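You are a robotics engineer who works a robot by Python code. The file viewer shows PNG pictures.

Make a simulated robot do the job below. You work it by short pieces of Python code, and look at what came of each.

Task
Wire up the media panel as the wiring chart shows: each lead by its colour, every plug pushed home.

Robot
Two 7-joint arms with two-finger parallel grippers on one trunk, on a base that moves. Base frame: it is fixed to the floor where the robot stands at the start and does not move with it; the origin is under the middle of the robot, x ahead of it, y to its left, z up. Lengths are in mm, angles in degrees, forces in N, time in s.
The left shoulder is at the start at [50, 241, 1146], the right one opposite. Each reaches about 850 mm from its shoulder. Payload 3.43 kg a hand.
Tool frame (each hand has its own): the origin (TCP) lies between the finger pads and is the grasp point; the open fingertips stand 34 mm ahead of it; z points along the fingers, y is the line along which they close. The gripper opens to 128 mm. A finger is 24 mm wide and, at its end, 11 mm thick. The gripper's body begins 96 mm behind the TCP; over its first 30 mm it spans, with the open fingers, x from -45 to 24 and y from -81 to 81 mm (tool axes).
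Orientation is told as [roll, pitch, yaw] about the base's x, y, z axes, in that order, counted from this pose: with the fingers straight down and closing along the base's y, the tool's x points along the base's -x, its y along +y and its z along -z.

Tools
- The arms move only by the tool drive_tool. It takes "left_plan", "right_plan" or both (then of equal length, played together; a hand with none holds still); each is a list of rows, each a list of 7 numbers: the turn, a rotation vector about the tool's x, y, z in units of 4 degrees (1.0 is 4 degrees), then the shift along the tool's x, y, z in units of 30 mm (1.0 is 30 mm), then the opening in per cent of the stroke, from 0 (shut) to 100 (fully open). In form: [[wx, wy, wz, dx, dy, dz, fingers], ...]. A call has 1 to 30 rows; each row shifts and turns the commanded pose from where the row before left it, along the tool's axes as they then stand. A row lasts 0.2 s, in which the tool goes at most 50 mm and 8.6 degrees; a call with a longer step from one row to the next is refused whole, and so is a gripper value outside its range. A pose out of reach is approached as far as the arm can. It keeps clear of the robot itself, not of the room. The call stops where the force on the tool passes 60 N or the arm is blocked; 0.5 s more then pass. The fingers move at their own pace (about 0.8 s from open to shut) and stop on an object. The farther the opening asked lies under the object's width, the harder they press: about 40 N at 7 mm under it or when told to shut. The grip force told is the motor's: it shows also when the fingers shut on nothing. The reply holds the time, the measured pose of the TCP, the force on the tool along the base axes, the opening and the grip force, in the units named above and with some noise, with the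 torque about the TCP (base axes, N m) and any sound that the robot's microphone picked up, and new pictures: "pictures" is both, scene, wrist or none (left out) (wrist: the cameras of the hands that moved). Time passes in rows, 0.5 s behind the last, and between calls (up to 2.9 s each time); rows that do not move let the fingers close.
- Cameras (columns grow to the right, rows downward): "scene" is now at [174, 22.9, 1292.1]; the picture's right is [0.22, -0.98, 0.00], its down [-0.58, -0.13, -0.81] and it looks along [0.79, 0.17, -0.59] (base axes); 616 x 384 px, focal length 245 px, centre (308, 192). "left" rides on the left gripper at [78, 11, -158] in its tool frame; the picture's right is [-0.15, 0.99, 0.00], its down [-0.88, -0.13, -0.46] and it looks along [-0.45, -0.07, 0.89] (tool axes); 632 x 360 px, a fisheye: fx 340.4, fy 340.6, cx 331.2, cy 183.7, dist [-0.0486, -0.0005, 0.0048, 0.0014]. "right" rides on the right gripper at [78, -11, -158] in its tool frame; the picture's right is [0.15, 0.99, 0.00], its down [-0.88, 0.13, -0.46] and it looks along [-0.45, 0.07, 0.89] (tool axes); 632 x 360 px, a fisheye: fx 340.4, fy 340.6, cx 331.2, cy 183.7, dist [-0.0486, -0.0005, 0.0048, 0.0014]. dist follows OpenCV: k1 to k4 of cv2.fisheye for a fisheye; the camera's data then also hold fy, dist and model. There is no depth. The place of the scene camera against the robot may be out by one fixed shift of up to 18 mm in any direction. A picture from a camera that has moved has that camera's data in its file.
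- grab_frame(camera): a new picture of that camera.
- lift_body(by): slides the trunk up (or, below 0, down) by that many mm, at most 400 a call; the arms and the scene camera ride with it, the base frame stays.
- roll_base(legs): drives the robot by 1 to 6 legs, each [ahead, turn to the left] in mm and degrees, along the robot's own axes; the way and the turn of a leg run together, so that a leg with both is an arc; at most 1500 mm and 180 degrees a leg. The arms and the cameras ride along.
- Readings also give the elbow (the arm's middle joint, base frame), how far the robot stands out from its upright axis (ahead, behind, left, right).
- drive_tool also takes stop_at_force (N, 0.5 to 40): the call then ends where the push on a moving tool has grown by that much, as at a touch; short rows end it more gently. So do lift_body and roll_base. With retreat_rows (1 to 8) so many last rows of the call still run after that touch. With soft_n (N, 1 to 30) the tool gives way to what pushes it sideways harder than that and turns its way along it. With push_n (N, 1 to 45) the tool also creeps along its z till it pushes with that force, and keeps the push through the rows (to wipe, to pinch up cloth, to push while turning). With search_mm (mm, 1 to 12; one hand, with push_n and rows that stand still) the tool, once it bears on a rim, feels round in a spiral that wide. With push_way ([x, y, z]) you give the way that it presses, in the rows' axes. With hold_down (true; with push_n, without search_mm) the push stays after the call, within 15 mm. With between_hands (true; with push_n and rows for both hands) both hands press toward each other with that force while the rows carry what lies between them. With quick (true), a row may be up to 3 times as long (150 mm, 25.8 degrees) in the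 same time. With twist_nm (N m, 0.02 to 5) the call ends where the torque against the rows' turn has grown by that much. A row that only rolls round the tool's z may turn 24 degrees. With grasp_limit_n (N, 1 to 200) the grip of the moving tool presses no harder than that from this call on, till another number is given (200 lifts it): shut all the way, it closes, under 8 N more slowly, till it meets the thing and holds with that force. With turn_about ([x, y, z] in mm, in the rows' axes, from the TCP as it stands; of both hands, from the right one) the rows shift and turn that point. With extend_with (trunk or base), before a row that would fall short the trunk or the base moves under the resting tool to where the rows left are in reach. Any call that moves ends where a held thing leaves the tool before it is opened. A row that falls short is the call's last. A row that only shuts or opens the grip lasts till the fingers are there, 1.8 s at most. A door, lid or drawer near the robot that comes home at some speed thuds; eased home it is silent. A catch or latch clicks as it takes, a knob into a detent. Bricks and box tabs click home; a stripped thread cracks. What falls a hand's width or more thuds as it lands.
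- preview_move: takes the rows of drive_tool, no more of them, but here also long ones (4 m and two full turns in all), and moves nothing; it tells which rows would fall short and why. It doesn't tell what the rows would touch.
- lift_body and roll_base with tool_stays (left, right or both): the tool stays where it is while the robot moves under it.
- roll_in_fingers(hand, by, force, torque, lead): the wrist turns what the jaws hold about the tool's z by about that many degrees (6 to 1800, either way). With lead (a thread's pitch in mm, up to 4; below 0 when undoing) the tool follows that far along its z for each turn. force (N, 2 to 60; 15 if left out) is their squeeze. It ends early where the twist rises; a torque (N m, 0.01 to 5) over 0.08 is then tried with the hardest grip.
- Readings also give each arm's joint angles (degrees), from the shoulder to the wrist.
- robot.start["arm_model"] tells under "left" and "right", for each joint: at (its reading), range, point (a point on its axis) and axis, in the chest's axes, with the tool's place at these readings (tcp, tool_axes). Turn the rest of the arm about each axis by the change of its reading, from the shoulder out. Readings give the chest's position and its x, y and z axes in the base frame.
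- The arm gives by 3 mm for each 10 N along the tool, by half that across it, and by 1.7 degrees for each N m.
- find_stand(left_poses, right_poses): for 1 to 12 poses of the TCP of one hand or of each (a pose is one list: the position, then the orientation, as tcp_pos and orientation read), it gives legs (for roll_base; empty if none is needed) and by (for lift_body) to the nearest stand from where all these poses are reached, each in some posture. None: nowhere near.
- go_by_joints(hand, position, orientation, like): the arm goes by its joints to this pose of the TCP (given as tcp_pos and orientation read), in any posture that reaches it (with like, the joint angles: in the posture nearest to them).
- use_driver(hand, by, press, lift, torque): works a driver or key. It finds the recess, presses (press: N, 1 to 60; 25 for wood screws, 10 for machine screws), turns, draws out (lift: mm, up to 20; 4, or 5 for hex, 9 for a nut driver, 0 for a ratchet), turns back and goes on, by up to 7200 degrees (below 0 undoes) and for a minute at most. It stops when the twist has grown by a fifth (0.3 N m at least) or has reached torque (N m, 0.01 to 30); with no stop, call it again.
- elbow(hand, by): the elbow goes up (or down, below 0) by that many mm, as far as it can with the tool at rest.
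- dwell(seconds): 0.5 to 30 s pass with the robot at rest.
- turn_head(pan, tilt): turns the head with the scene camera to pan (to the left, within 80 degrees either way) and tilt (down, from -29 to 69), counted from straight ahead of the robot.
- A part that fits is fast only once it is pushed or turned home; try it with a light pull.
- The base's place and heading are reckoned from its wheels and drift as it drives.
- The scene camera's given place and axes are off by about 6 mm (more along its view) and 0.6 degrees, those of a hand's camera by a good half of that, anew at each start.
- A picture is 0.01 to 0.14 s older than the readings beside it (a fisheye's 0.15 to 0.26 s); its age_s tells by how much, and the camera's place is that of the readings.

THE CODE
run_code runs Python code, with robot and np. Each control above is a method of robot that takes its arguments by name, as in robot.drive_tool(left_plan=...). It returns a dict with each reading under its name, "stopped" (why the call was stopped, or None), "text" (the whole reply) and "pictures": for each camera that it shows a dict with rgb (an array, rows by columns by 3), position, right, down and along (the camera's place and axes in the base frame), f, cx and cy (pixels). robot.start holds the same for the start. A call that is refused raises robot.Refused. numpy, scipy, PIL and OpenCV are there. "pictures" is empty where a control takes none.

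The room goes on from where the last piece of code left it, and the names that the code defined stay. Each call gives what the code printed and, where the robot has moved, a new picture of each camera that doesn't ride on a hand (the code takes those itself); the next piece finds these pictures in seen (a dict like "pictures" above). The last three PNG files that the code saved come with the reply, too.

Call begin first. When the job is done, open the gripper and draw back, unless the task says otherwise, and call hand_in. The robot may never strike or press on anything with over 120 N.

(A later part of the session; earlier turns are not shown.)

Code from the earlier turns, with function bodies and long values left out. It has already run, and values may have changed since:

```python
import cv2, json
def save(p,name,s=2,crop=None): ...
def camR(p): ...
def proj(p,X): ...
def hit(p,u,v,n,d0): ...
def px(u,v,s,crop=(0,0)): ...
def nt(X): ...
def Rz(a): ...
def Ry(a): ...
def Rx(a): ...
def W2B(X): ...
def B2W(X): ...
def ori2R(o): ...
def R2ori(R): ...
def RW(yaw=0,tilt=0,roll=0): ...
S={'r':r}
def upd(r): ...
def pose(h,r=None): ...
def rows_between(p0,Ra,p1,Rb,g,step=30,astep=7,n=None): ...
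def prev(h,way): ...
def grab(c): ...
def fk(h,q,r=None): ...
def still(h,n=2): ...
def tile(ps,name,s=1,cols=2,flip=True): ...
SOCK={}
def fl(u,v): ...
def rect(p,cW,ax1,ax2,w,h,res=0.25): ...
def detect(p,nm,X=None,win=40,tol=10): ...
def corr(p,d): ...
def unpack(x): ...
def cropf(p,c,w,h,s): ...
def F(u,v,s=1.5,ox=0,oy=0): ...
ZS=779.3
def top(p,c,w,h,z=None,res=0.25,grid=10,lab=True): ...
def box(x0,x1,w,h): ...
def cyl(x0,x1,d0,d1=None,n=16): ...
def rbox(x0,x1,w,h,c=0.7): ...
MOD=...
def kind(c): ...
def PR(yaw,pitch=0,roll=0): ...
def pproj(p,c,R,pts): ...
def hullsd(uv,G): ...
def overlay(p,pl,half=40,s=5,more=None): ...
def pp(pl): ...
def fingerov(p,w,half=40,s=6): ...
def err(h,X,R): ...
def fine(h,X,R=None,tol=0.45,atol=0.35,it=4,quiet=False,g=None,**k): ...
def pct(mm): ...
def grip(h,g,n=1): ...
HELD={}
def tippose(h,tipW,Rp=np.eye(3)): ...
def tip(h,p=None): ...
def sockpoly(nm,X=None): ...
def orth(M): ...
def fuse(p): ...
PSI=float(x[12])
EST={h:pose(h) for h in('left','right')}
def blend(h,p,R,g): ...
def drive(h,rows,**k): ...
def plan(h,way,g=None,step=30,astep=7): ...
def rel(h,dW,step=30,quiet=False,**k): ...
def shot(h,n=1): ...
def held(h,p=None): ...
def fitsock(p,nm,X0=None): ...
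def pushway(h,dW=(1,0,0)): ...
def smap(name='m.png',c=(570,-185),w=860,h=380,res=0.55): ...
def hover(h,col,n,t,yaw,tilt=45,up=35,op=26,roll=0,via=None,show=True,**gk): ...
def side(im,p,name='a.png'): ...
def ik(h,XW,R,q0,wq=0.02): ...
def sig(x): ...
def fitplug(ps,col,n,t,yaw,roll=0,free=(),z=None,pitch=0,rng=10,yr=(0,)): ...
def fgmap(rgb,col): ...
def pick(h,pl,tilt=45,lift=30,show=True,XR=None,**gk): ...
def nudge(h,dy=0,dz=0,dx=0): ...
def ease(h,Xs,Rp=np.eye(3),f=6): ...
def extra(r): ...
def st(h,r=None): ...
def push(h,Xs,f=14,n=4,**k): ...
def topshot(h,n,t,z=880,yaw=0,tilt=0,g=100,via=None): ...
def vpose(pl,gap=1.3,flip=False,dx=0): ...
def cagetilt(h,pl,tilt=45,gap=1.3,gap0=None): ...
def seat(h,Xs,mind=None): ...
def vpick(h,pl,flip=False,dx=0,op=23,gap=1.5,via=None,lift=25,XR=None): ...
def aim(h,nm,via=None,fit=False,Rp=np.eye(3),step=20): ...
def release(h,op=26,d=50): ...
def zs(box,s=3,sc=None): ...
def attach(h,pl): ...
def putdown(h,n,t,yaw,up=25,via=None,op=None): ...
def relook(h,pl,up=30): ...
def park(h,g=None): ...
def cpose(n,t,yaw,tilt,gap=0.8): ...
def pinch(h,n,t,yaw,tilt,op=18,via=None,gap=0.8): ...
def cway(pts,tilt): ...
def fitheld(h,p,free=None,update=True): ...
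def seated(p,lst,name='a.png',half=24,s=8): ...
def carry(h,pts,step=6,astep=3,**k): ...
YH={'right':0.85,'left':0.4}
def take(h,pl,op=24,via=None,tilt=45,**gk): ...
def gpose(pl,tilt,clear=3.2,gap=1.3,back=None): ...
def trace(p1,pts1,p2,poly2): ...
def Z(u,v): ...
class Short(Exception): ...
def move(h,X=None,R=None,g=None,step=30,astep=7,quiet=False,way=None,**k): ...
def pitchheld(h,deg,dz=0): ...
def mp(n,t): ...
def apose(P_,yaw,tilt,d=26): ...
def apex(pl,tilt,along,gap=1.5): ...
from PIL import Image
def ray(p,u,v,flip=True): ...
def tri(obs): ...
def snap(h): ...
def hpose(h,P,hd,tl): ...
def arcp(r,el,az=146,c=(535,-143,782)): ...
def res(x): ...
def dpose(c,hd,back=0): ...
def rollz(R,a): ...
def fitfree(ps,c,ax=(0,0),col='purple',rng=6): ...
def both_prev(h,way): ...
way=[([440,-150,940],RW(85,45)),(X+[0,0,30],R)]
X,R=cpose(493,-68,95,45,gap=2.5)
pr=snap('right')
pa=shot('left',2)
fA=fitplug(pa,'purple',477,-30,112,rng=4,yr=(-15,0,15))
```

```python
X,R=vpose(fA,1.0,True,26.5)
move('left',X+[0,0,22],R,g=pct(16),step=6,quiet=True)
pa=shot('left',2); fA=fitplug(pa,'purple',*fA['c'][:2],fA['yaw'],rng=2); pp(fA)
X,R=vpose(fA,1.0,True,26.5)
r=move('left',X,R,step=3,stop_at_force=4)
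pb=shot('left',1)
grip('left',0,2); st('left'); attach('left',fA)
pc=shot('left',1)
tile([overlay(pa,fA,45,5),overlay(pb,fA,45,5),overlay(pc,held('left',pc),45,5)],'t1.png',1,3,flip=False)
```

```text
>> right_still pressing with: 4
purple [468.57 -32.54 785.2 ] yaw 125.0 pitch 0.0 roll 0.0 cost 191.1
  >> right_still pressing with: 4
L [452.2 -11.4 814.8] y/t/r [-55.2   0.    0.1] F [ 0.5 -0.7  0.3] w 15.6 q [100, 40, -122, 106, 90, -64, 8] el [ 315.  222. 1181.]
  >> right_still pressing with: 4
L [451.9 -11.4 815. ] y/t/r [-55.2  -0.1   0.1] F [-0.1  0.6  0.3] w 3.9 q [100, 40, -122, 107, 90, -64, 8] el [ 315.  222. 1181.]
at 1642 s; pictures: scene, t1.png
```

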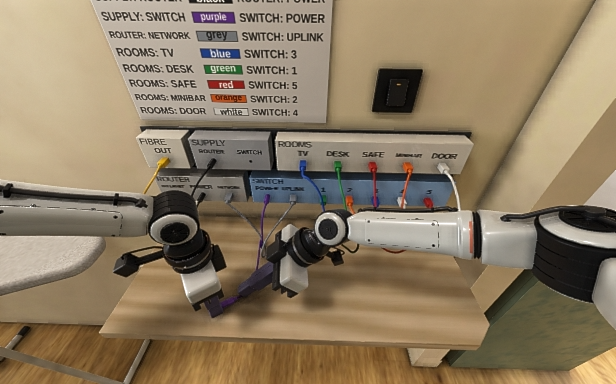

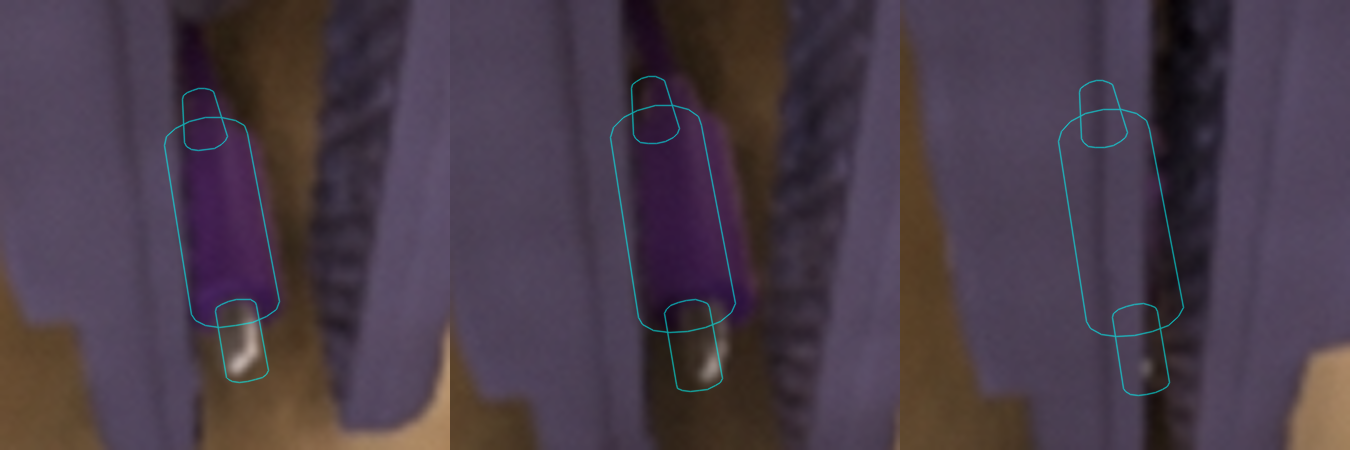

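```python
rel('right',[0,-12,32],step=4,quiet=True); grip('right',pct(26))
cur=held('left'); way=[]
for n_,t_,yw,dz in [(466,-28,110,1.0),(462,-22,90,1.0),(462,-22,90,0.3)]:
    R=Rz(PSI)@Rz(yw-cur['yaw'])@cur['R']@HELD['left']['Rt'].T; way.append((B2W(W2B([n_,t_,ZS+5.9+dz])-R@HELD['left']['ct']),R))
r=move('left',way=way,step=3,astep=3,stop_at_force=4)
pa=shot('left',1); hA=held('left',pa); pp(dict(hA,cost=0))
X,R=gpose(hA,45,gap=1.0,clear=3.5)
r=move('right',X+[0,-8,25],R,step=6)
pr=shot('right',2)
side(overlay(pr,hA,40,8),pr,'t1.png')
```

```text
L [462.8   4.9 814.9] y/t/r [-89.6   0.1  -0.2] F [0.8 0.  0.1] w 3.9 q [98, 42, -120, 104, 90, -64, -30] el [ 305.  227. 1180.]
purple [462.41 -21.63 785.54] yaw 90.3 pitch -0.1 roll 0.1 cost 0.0
R [462.3 -50.6 836.8] y/t/r [90.3 44.6 -0.1] F [-0.4  0.4  0.3] w 26.0 q [86, 11, -112, 87, 106, -24, -25] el [ 395. -485. 1122.]
at 1651 s; pictures: scene, t1.png
```

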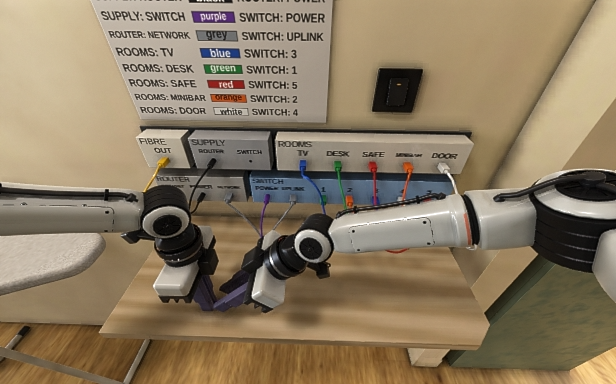

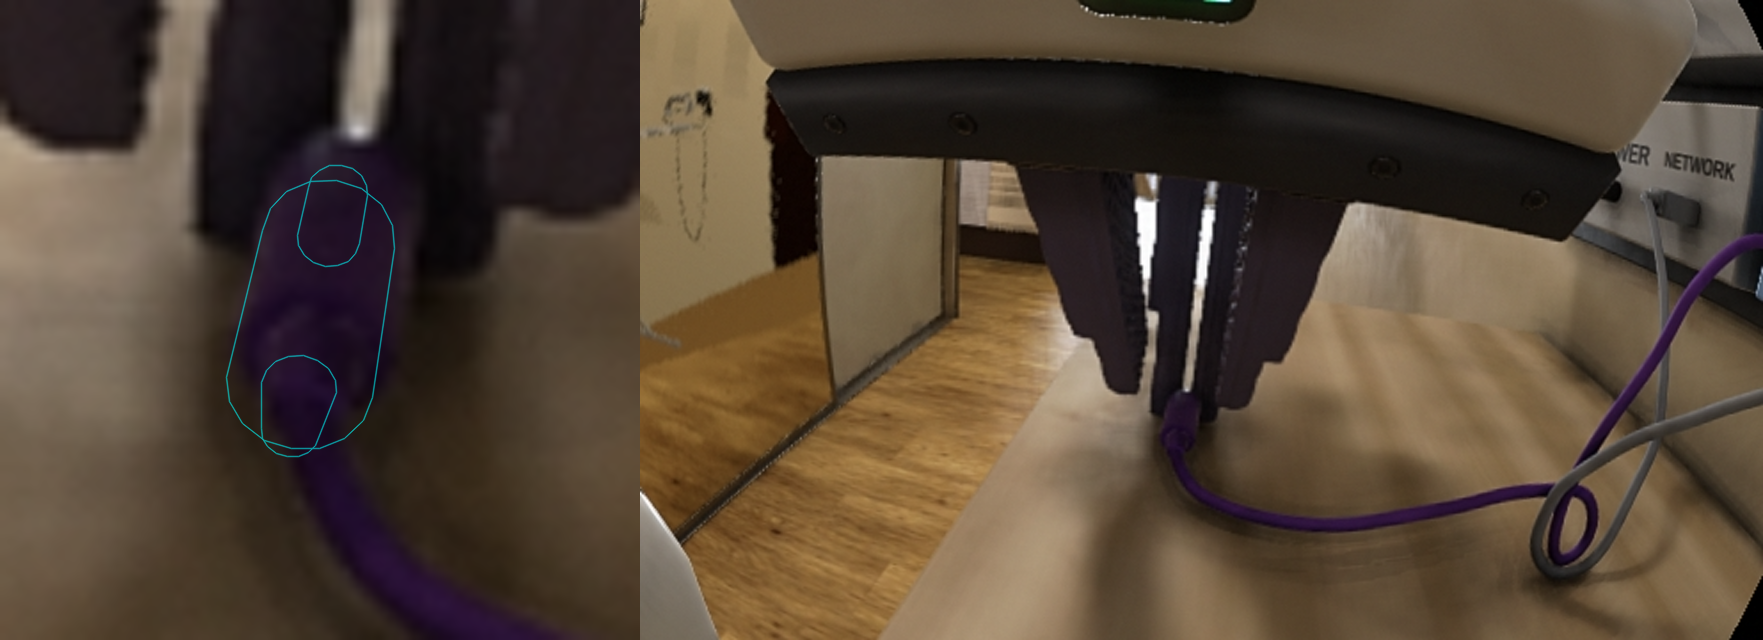

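```python
tL,RL=pa['tcp'],pa['R']
def fing(t,R,w):
    out=[]
    for s in (1,-1):
        P=np.array([[-12,s*w/2,34],[-12,s*(w/2+11),34],[-12,s*(w/2+11),15],[-12,s*w/2,15]],float)
        out.append(np.array([B2W(t+R@q) for q in P]))
    return out
pr2=pr.copy(); pr2['rgb']=np.clip((pr['rgb']/255.)**0.6*330,0,255).astype(np.uint8)
fR=fitplug(pr,'purple',*hA['c'][:2],90,rng=3); pp(fR)
Image.fromarray(np.hstack([overlay(pr2,hA,40,10,fing(tL,RL,4.5)),overlay(pr2,fR,40,10)])).save('t1.png'); st('left'); print(B2W(tL))
```

```text
purple [462.44 -14.76 785.2 ] yaw 97.4 pitch 0.0 roll 0.0 cost 103.3
L [462.7   4.7 814.7] y/t/r [-89.6   0.1  -0.2] F [ 0.3  0.5 -0.2] w 3.9 q [99, 42, -120, 104, 91, -65, -31] el [ 308.  229. 1179.]
[462.33   4.68 814.62]
at 1651 s; pictures: t1.png
```

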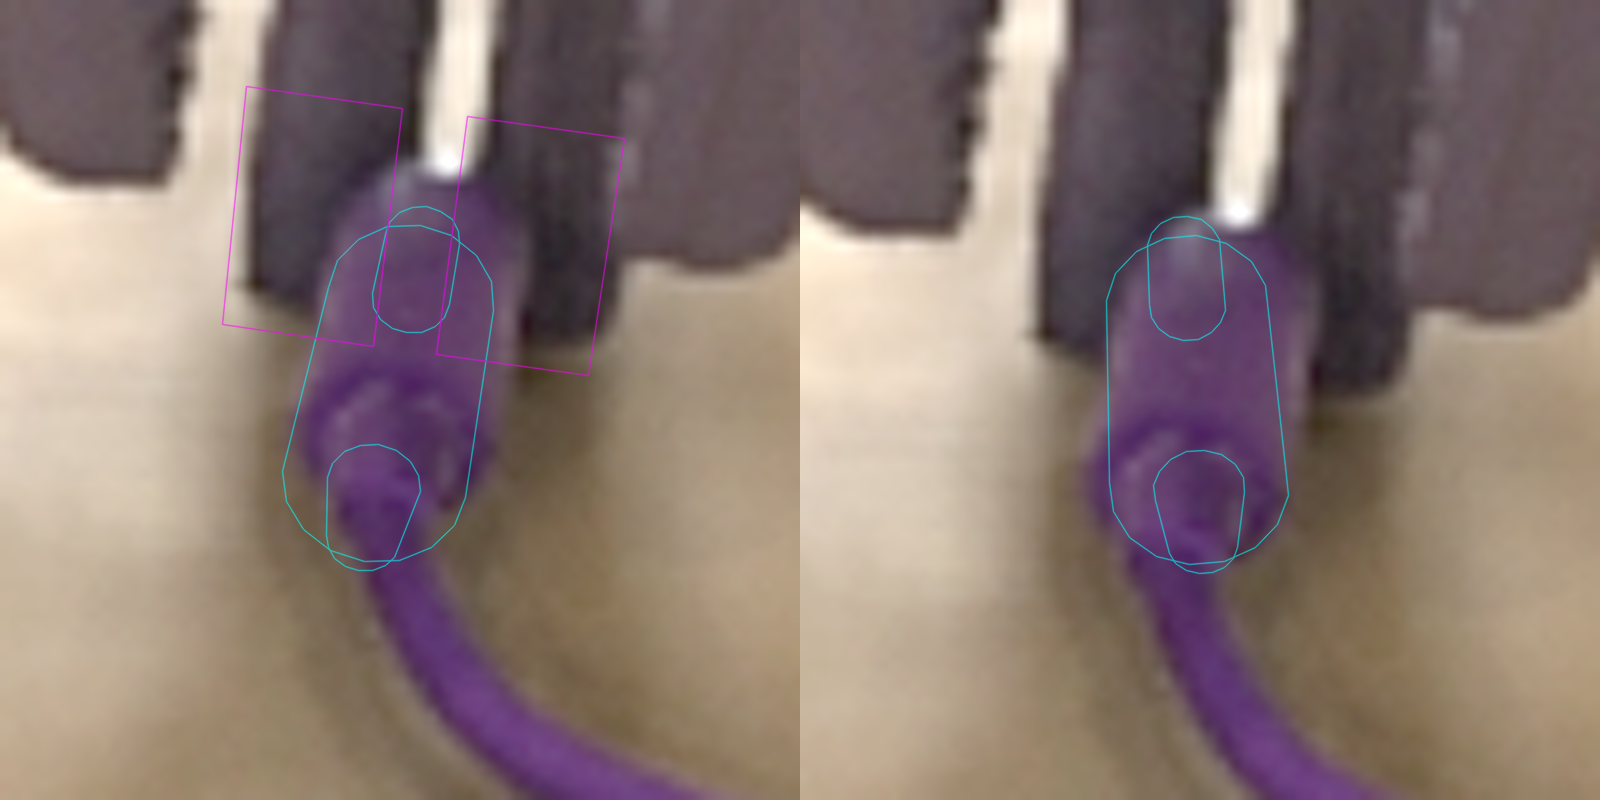

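```python
hA2=dict(hA); hA2['c']=hA['c']+[1.8,1.3,1.3]
X,R=gpose(hA2,45,gap=1.0,clear=3.5)
move('right',X+[0,-1,12],R,step=4,stop_at_force=4,quiet=True)
r=move('right',X,R,step=2,stop_at_force=3)
pr=shot('right',2)
grip('right',0,2); st('right'); st('left'); attach('right',hA2); HELD['right']['ct'][1]=YH['right']
pr2=shot('right',1); print(HELD['right'])
def br(p): q=dict(p); q['rgb']=np.clip((p['rgb']/255.)**0.6*330,0,255).astype(np.uint8); return q
tile([overlay(br(pr),hA2,40,8),overlay(br(pr2),held('right',pr2),40,8)],'t1.png',1,2,flip=False)
```

```text
R [464.3 -43.8 813.5] y/t/r [90.3 45.  -0.1] F [ 0.3  0.2 -0.1] w 26.0 q [83, 9, -113, 84, 107, -23, -29] el [ 392. -474. 1105.]
R [463.8 -43.7 813.5] y/t/r [90.3 45.  -0.1] F [-1.1 -0.9 -0.8] w 12.0 q [83, 9, -112, 84, 107, -23, -29] el [ 392. -474. 1105.]
L [463.    4.9 814.8] y/t/r [-89.5   0.1  -0.1] F [1.2 0.1 0.1] w 3.9 q [99, 42, -120, 105, 91, -65, -30] el [ 306.  227. 1176.]
{'col': 'purple', 'ct': array([ 2.25,  0.85, 35.41]), 'Rt': array([[-0.71, -0.  , -0.71],
       [ 0.  ,  1.  , -0.  ],
       [ 0.71, -0.  , -0.71]])}
at 1656 s; pictures: scene, t1.png
```

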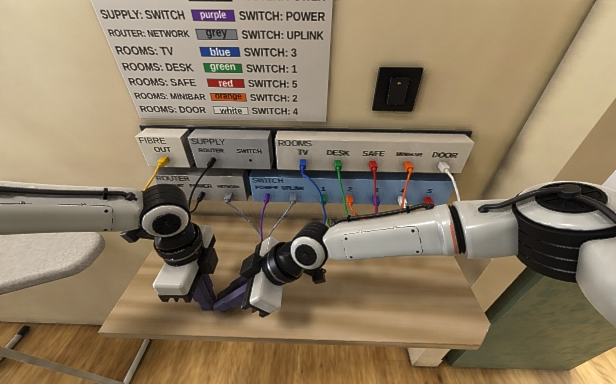

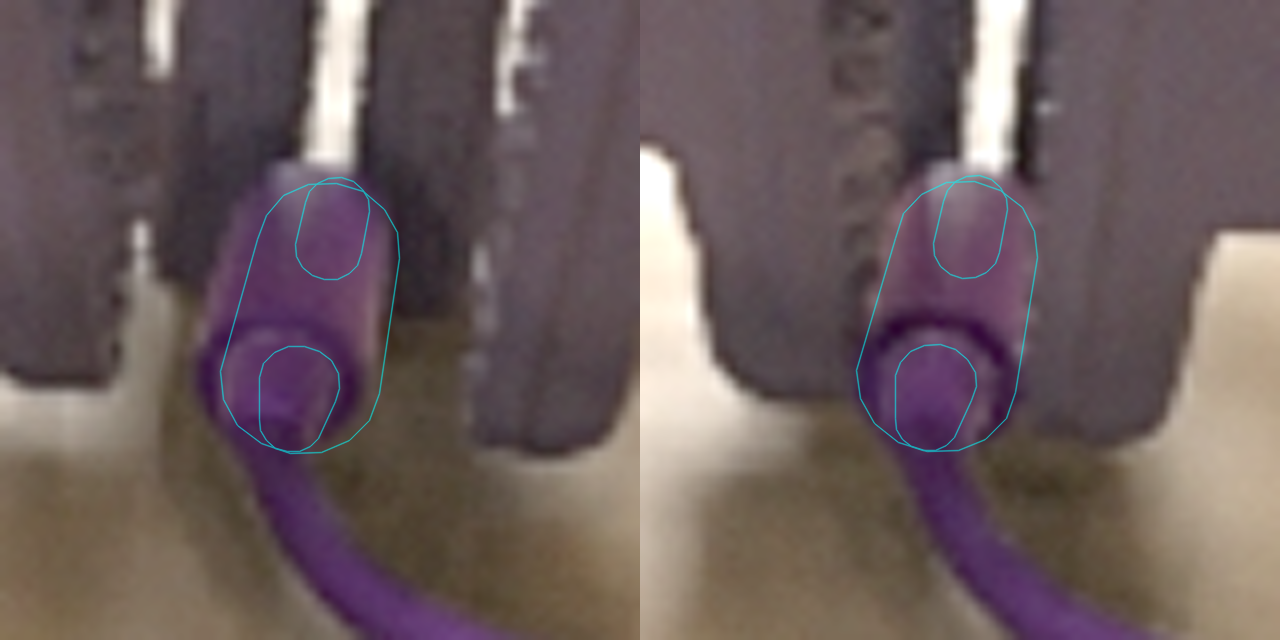

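```python
grip('left',pct(16),2); HELD.pop('left',None)
rel('left',[-3,12,40],step=6,quiet=True,stop_at_force=5)
r=move('left',way=[([430,60,930],RW(-70,15)),([420,120,1060],RW(-30,30)),([470,200,1130],RW(0,35))],g=pct(30),step=20)
nudge('right',0,0.8)
X0=B2W(EST['right'][0])
r=move('right',way=[(X0+[0,-5,60],RW(85,45)),([455,-75,960],RW(60,45))],step=8,astep=4,stop_at_force=5)
pr=shot('right',2); side(overlay(pr,held('right',pr),40,8),pr,'t1.png')
```

```text
L [ 469.5  197.9 1132.2] y/t/r [ 0.2 34.9  0.2] F [ 0.1  0.2 -0.5] w 30.0 q [126, 83, -93, 116, 90, -88, 31] el [ 108.  335. 1180.]
R [455.2 -74.8 960.3] y/t/r [60.3 45.   0.1] F [ 0.2 -0.1 -0.8] w 12.0 q [107, 14, -111, 113, 58, -38, 62] el [ 381. -503. 1233.]
at 1670 s; pictures: scene, t1.png
```

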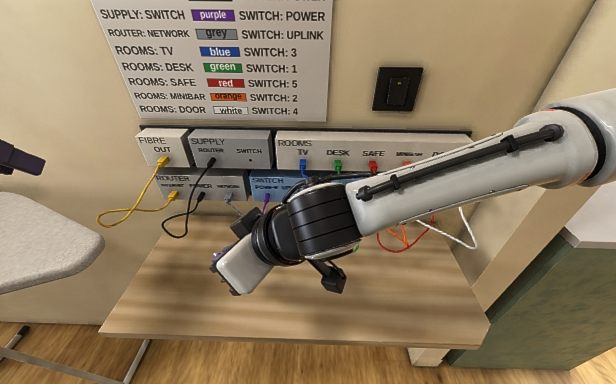

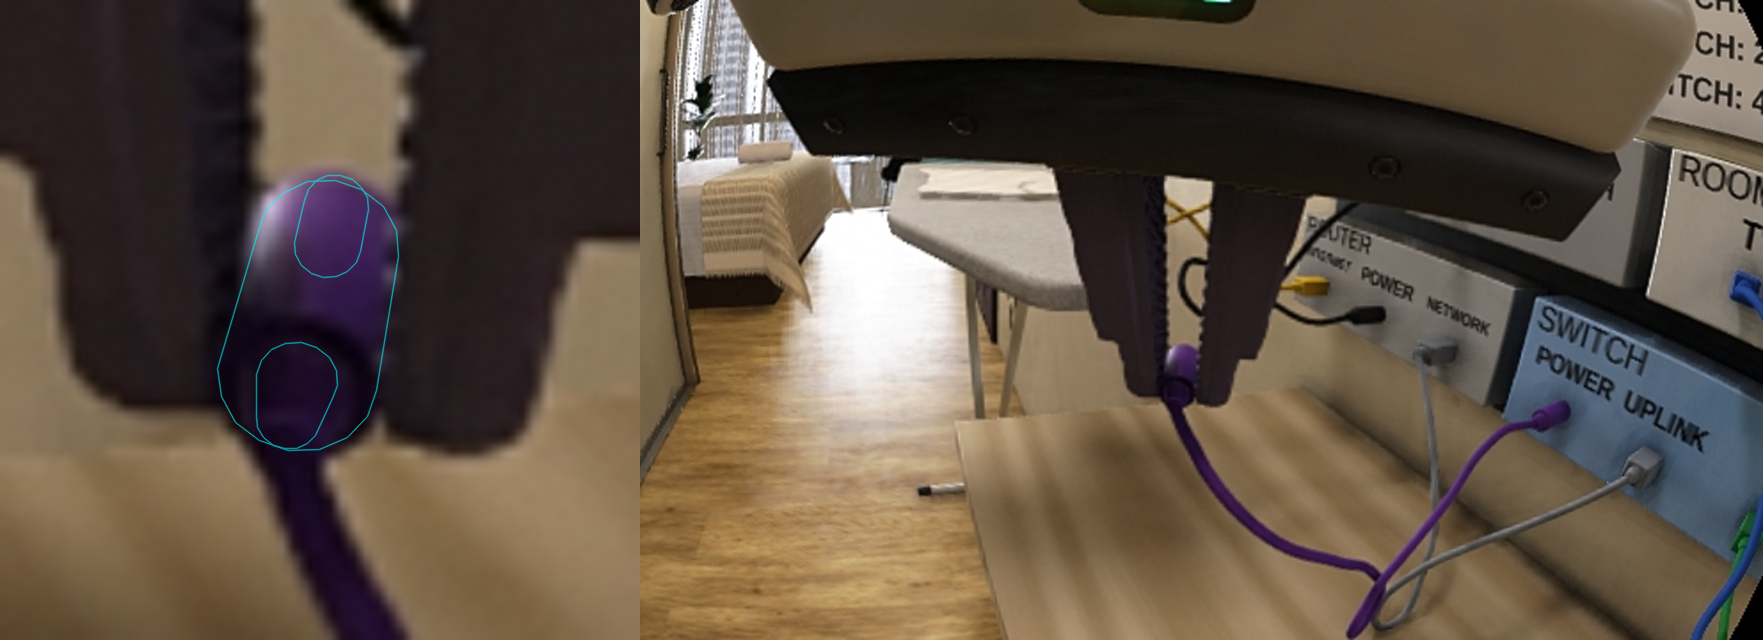

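```python
pitchheld('right',2.5,0)
X,R=tippose('right',SOCK['SSWITCH']+[-110,-8,10])
via=[([490,-80,1020],RW(25,44)),(X,R)]
prev('right',via+[tippose('right',SOCK['SSWITCH']+[10,0,0])])
Xs,p3=aim('right','SSWITCH',via=via,step=8)
if Xs is not None: side(overlay(p3,held('right',p3),40,8,[sockpoly('SSWITCH',Xs)]),p3,'t1.png'); print(S['r']['right_mean force'])
```

```text
every row is in reach
R [ 612.2  -68.8 1030.9] y/t/r [-0.3 42.5 -0.2] F [ 0.1 -0.7 -1. ] w 12.0 q [108, -14, -103, 64, 71, -75, 85] el [ 364. -354. 1241.]
socket off [ 0.   -0.19 -0.32] q 40
[0.45, -0.12, -0.65]
at 1676 s; pictures: scene, a.png, t1.png
```

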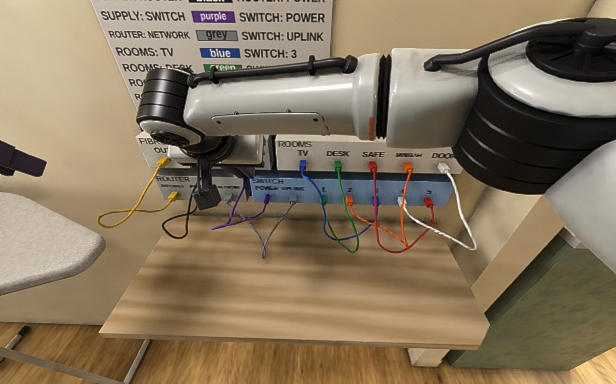

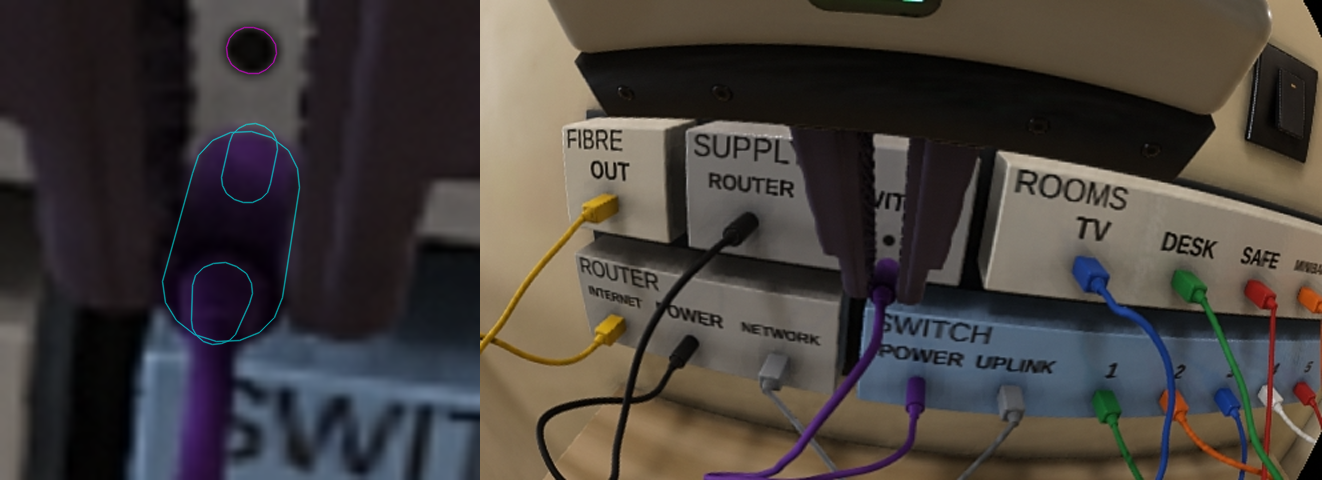

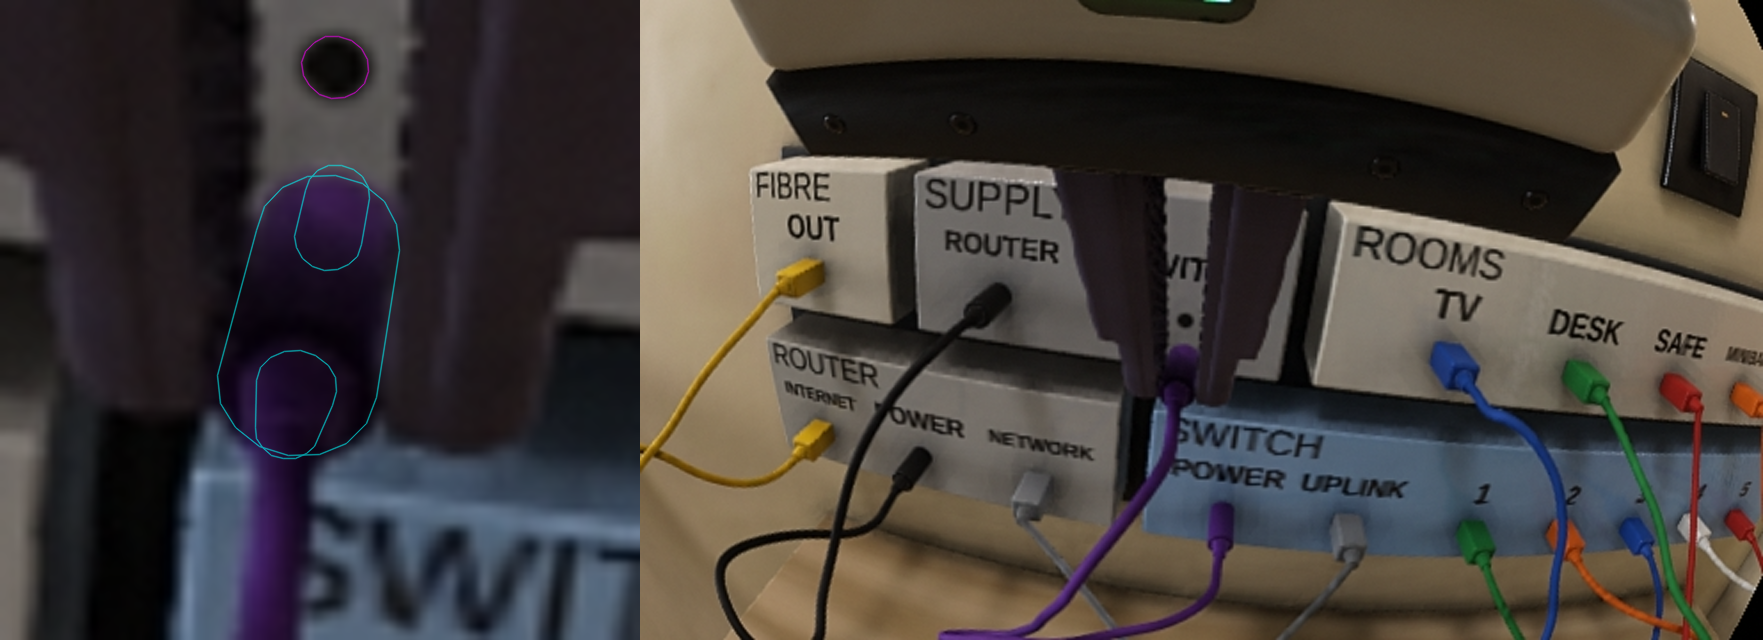

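```python
nudge('right',0,0.1)
X,R=tippose('right',Xs+[-4,0,0]); move('right',X,R,step=6,stop_at_force=5,quiet=True); p=shot('right',2); e=tip('right')-Xs; print(e)
rel('right',[0,-e[1],-e[2]],quiet=True); p=shot('right',2); e=tip('right')-Xs; print(e)
r=rel('right',[11-e[0],0,0],step=0.8,stop_at_force=6,quiet=True); p=shot('right',2); print('depth',tip('right')-Xs); st('right'); print(S['r']['right_mean force'])
side(overlay(p,held('right',p),40,8,[sockpoly('SSWITCH',Xs)]),p,'t1.png')
```

```text
[-4.44  0.11  0.55]
[-3.78 -0.04 -0.33]
  >> stopped in row 15 (right hand): the force on the tool changed by as mu
depth [ 4.07  1.27 -0.95]
R [ 646.4  -64.9 1029.4] y/t/r [-0.  42.6 -0.1] F [ 0.5  2.5 -0.5] w 12.0 q [106, -17, -104, 54, 72, -72, 78] el [ 367. -340. 1226.]
[-0.23, 1.26, -0.05]
at 1683 s; pictures: scene, t1.png
```

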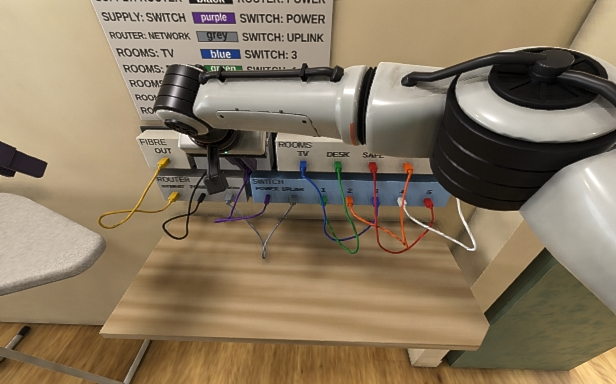

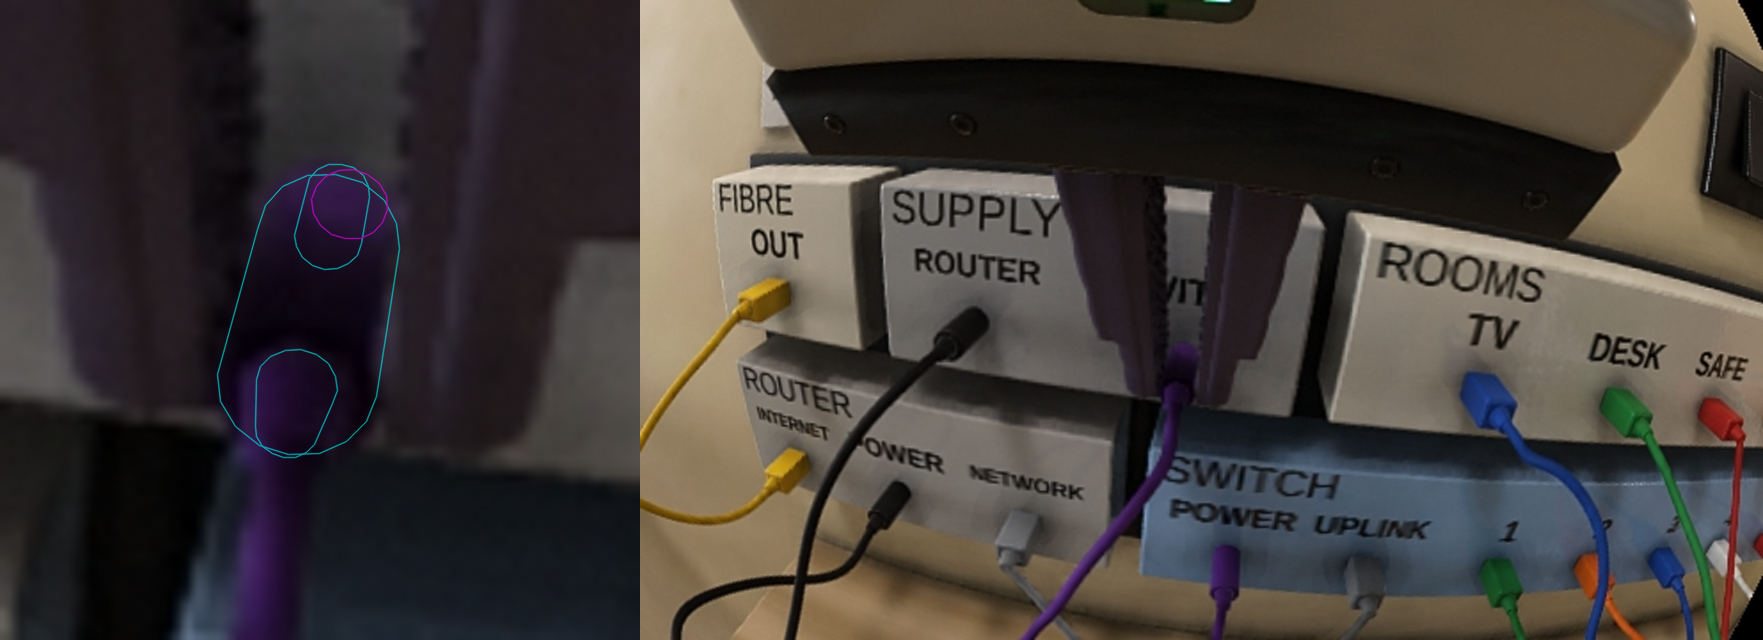

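```python
r=push('right',Xs,16); r=push('right',Xs,16,3)
p=shot('right',1); side(overlay(p,held('right',p),50,5,[sockpoly('SSWITCH',Xs)]),p,'t1.png')
```

```text
>> heard: snap
push 16 depth [10.07  1.74 -0.44] F [-12.11  -1.12   0.1 ] w 12.0
push 16 depth [10.18  1.93 -0.47] F [-15.75  -2.5    0.5 ] w 12.0
at 1686 s; pictures: scene, t1.png
```

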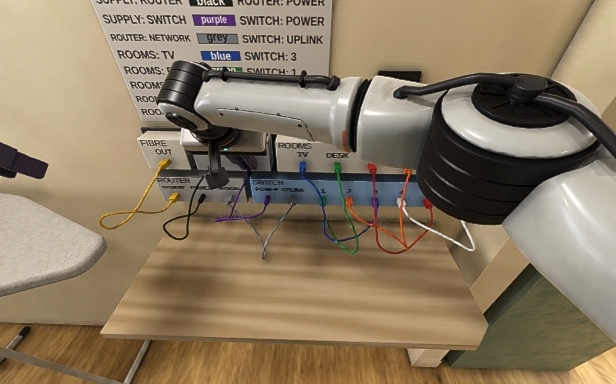

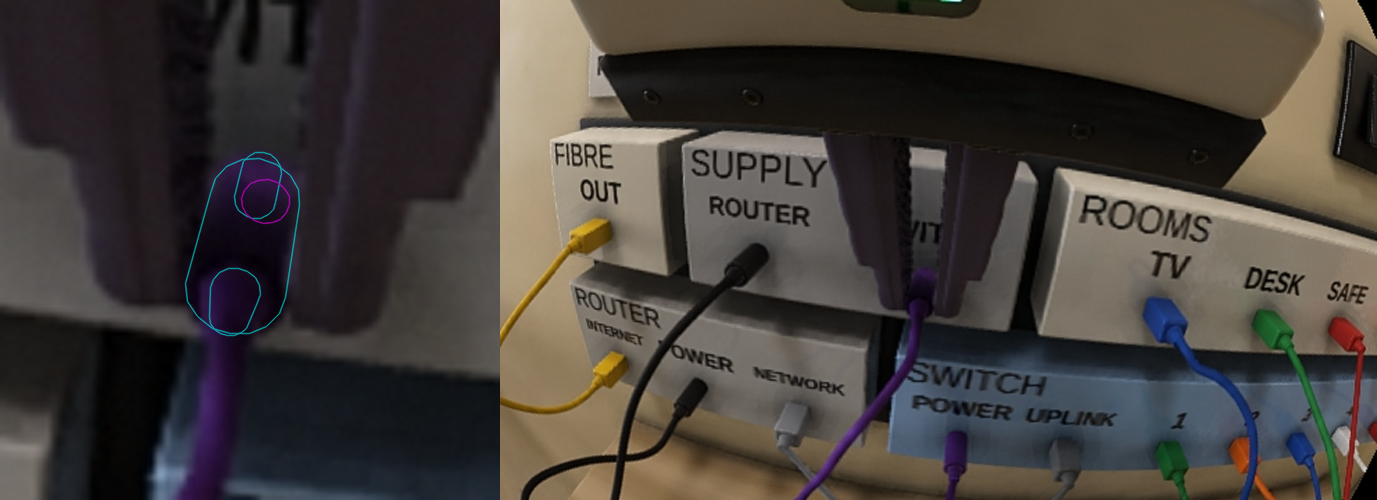

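```python
release('right',d=50)
r=move('right',way=[([540,-130,1100],RW(10,40)),([490,-380,1120],RW(10,38)),([480,-560,1130],RW(0,35))],step=20,g=pct(60))
sc=grab('scene'); Image.fromarray(cv2.resize(sc['rgb'][0:290,80:500],None,fx=4,fy=4,interpolation=cv2.INTER_CUBIC)).save('t1.png')
```

```text
R [ 478.6 -564.  1129.4] y/t/r [-0.1 35.3  0.2] F [-0.2 -0.2 -1.1] w 60.3 q [116, 81, -81, 123, 88, -91, 44] el [ 153. -756. 1180.]
at 1697 s; pictures: scene, t1.png
```

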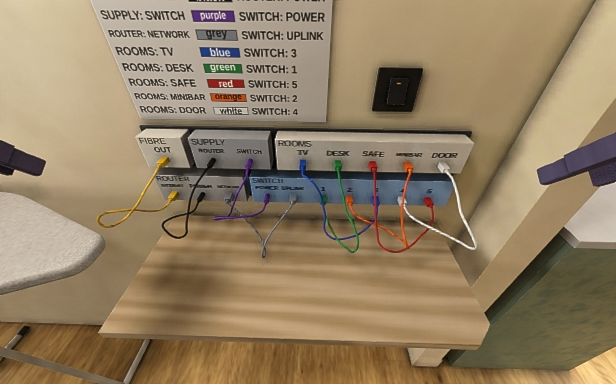

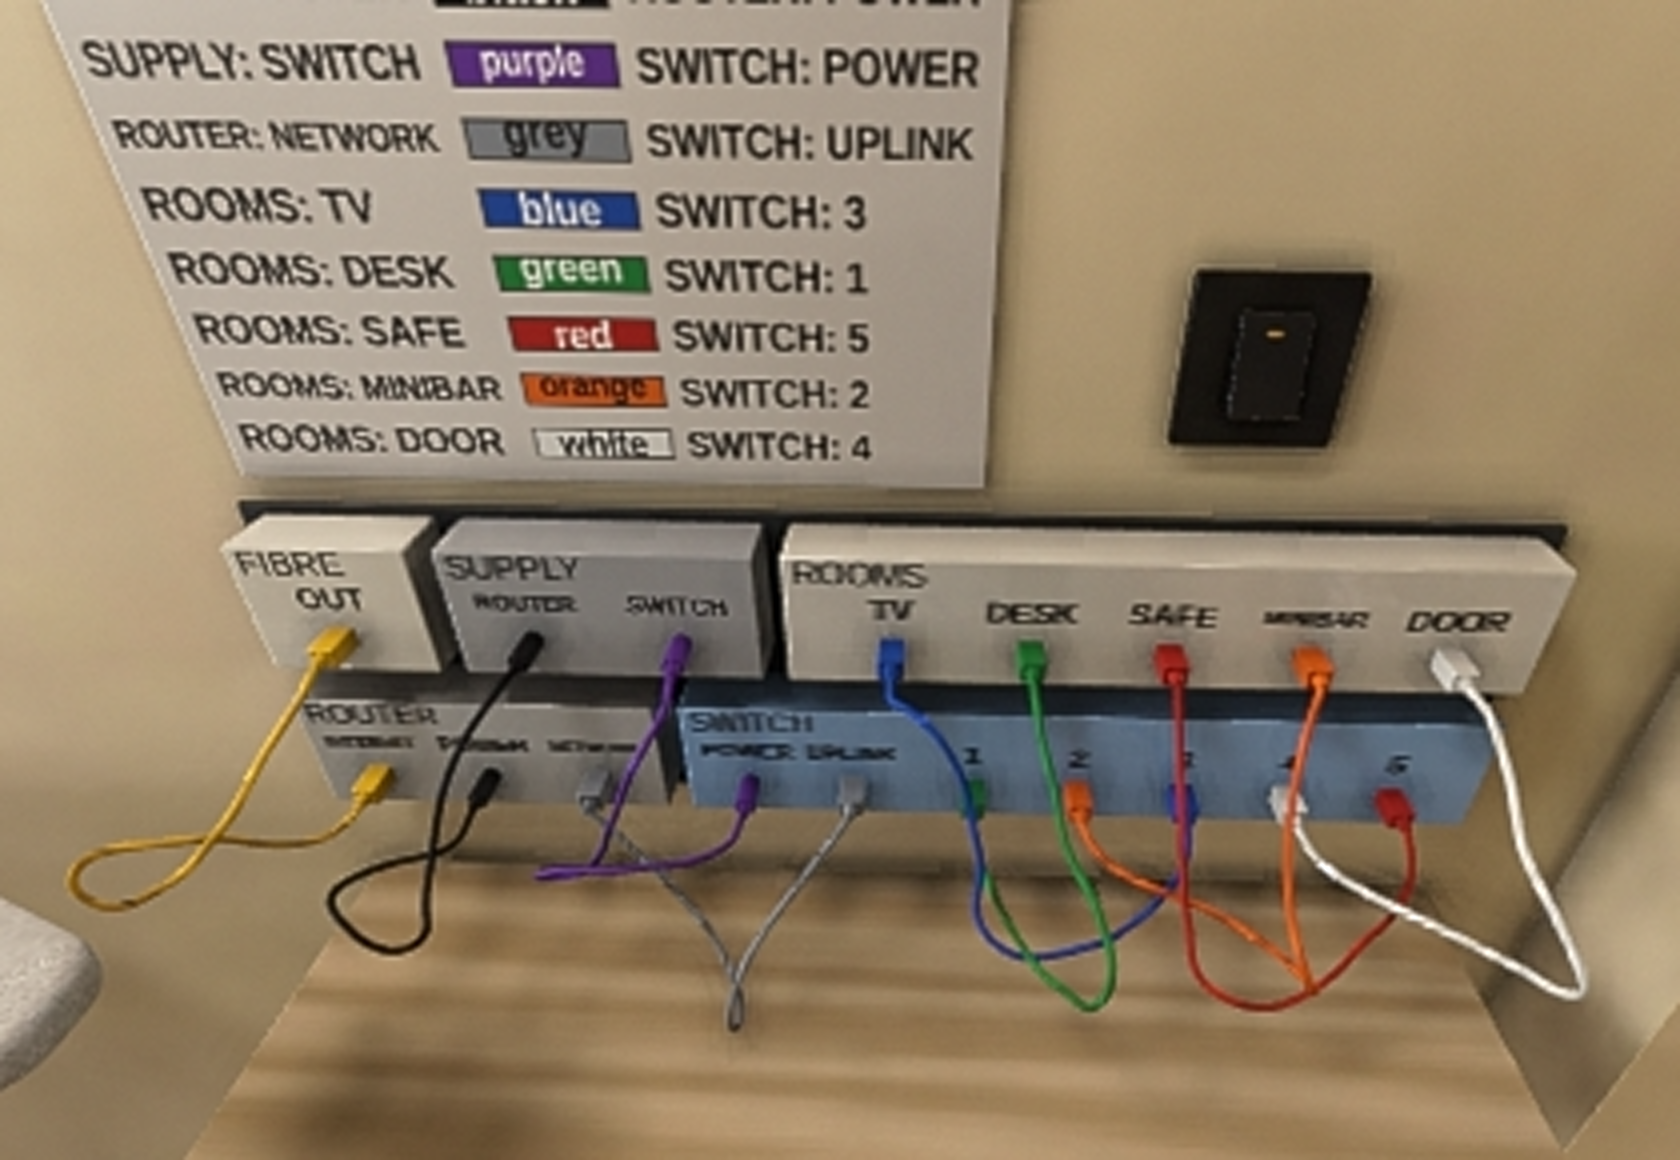

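```python
COL=dict(OUT='yellow',INTERNET='yellow',SROUTER='black',RPOWER='black',SSWITCH='purple',SPOWER='purple',NETWORK='grey',UPLINK='grey',TV='blue',DESK='green',SAFE='red',MINIBAR='orange',DOOR='white'); COL.update({'1':'green','2':'orange','3':'blue','4':'white','5':'red'})
def seatview(p,ks):
    ims=[]
    for k in ks:
        c=COL[k]; d=dict(col=c,c=SOCK[k]+[-MOD[kind(c)]['hl'],0,0],R=np.eye(3)); m=MOD[kind(c)]
        cc=proj(p,W2B(d['c'])); x0=int(cc[0])-26;y0=int(cc[1])-26
        raw=cv2.resize(np.pad(p['rgb'],((200,200),(200,200),(0,0)))[y0+200:y0+252,x0+200:x0+252],None,fx=6,fy=6,interpolation=cv2.INTER_CUBIC)[::-1,::-1].copy()
        cv2.putText(raw,k,(4,18),0,.6,(255,255,0),2); ims.append(np.vstack([raw,overlay(p,d,26,6)]))
    return np.hstack(ims)
r=move('left',way=[([560,130,1120],RW(0,15)),([615,95,1100],RW(0,5))],g=pct(125),step=15)
pA=shot('left',2)
r=move('left',[615,-75,1100],RW(0,5),step=15)
pB=shot('left',2)
Image.fromarray(seatview(pA,['OUT','INTERNET','SROUTER','RPOWER'])).save('t1.png')
Image.fromarray(seatview(pB,['SSWITCH','SPOWER','NETWORK','UPLINK'])).save('t2.png')
tile([pA,pB],'t3.png',1.3,2)
```

```text
L [ 613.4   92.7 1100.3] y/t/r [-0.1  5.3  0.2] F [0.4 0.1 0. ] w 125.1 q [113, 32, -97, 56, 101, -101, 22] el [ 320.  186. 1254.]
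L [ 616.3  -74.7 1101. ] y/t/r [-0.1  5.1  0. ] F [ 0.4 -0.5  0.4] w 125.1 q [113, 13, -96, 52, 105, -99, 37] el [ 351.   90. 1260.]
at 1704 s; pictures: scene, t1.png, t2.png, t3.png
```

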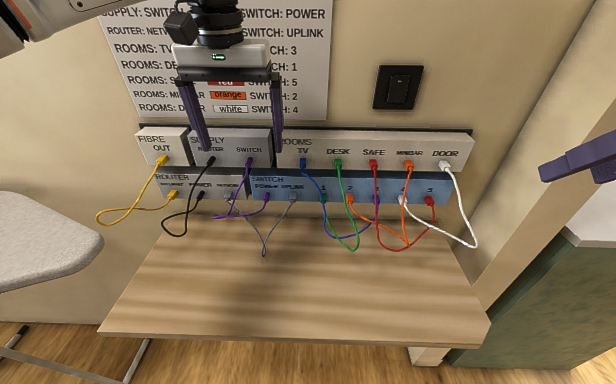

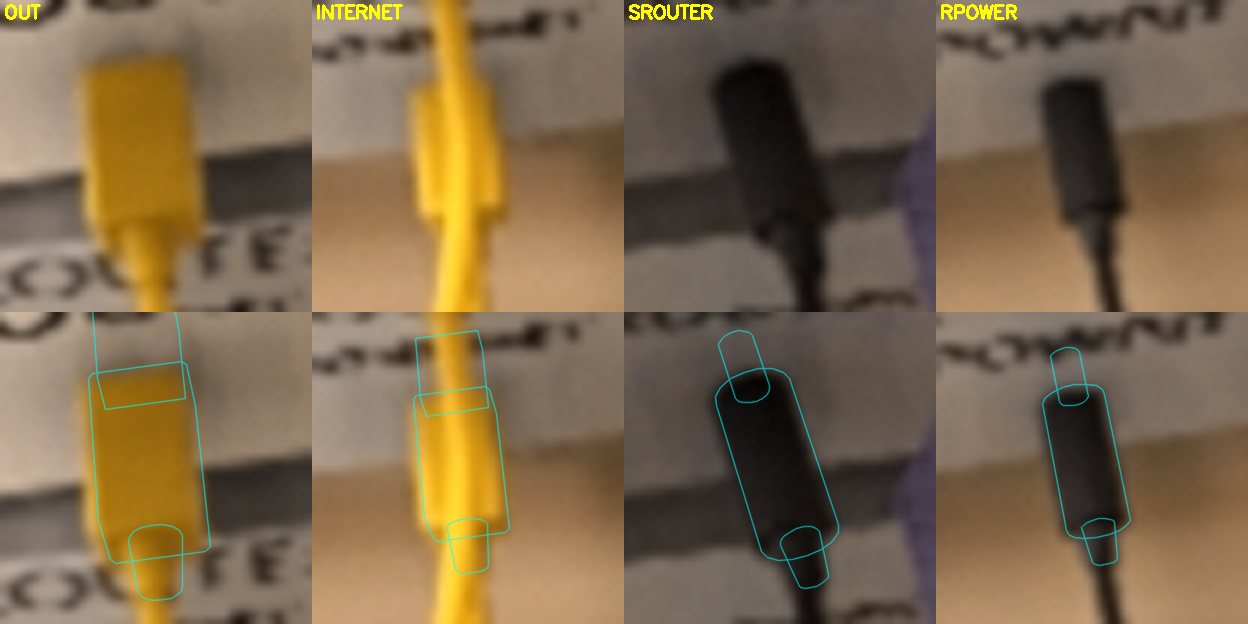

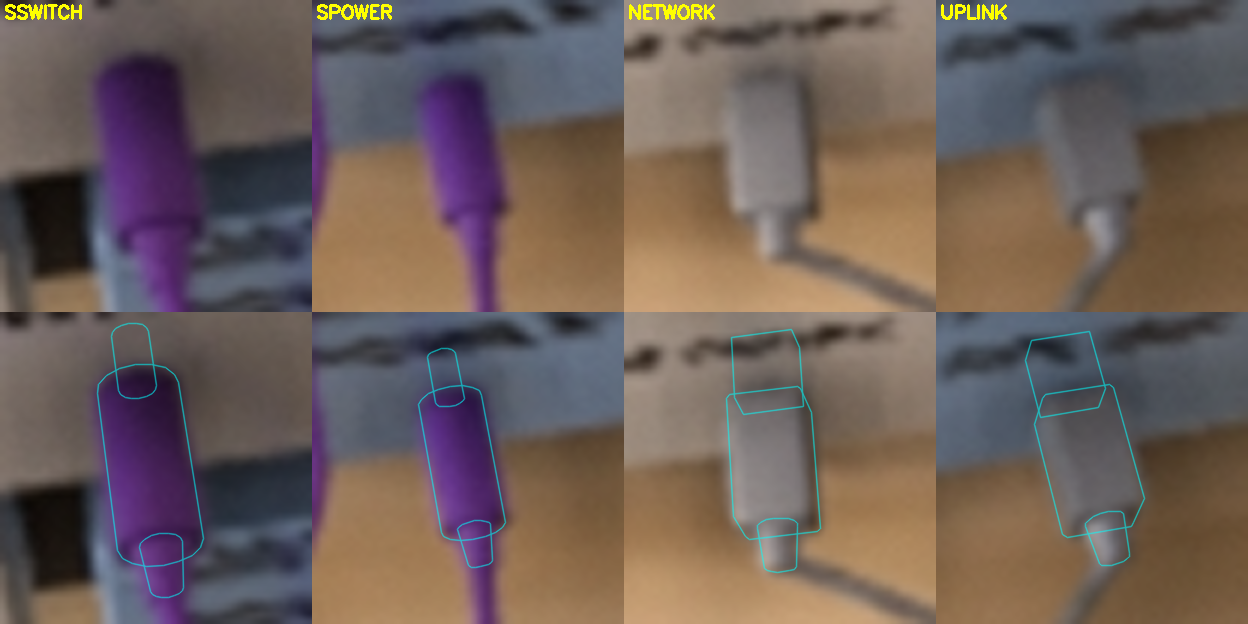

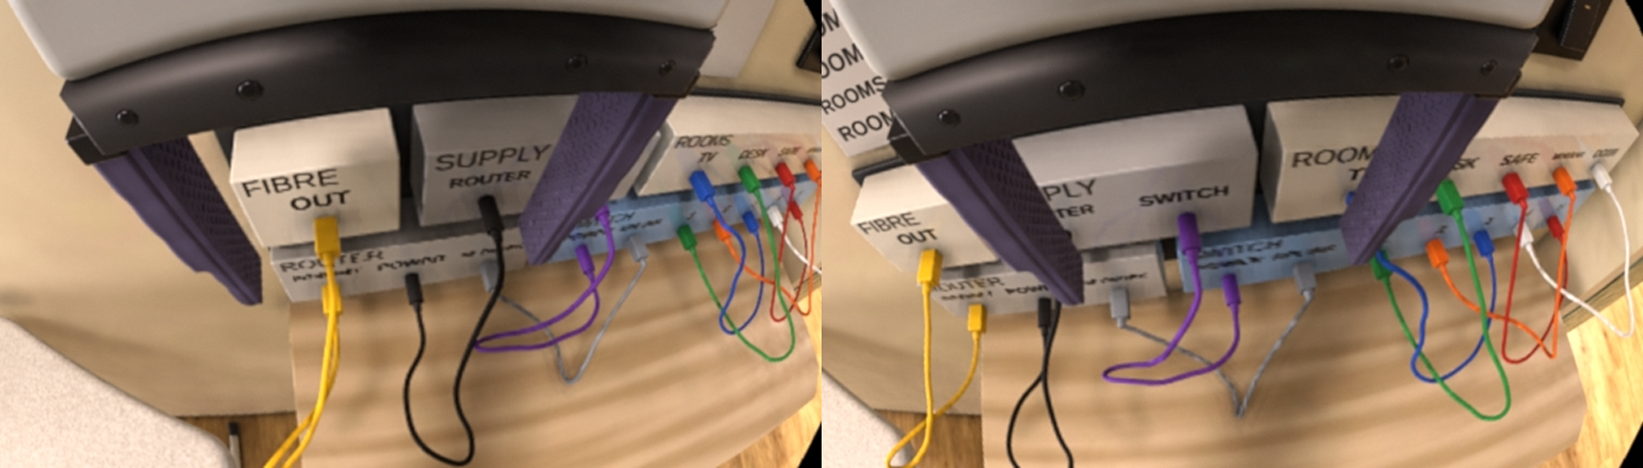

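```python
r=move('left',way=[([540,40,1120],RW(0,20)),([440,220,1130],RW(0,35))],step=20)
r=move('right',way=[([540,-440,1120],RW(0,15)),([605,-425,1100],RW(0,5))],g=pct(125),step=15)
pC=shot('right',2)
r=move('right',[605,-240,1100],RW(0,5),step=15)
pD=shot('right',2)
Image.fromarray(seatview(pD,['TV','DESK','1','2','SAFE'])).save('t1.png')
Image.fromarray(seatview(pC,['MINIBAR','DOOR','3','4','5'])).save('t2.png')
tile([pD,pC],'t3.png',1.3,2)
```

```text
L [ 439.   219.3 1130.2] y/t/r [ 0.  34.8 -0.4] F [-0.4 -0.9 -0.4] w 125.1 q [124, 89, -87, 117, 92, -91, 27] el [  81.  338. 1160.]
R [ 604.9 -426.2 1099. ] y/t/r [ 0.2  5.1 -0.1] F [-0.6  0.1 -0.1] w 124.8 q [111, 31, -90, 66, 99, -103, 38] el [ 348. -589. 1243.]
R [ 604.6 -240.6 1097.8] y/t/r [-0.3  5.1 -0.2] F [1.2 0.1 0.2] w 124.8 q [110, 3, -89, 48, 100, -101, 48] el [ 375. -440. 1253.]
at 1715 s; pictures: scene, t1.png, t2.png, t3.png
```

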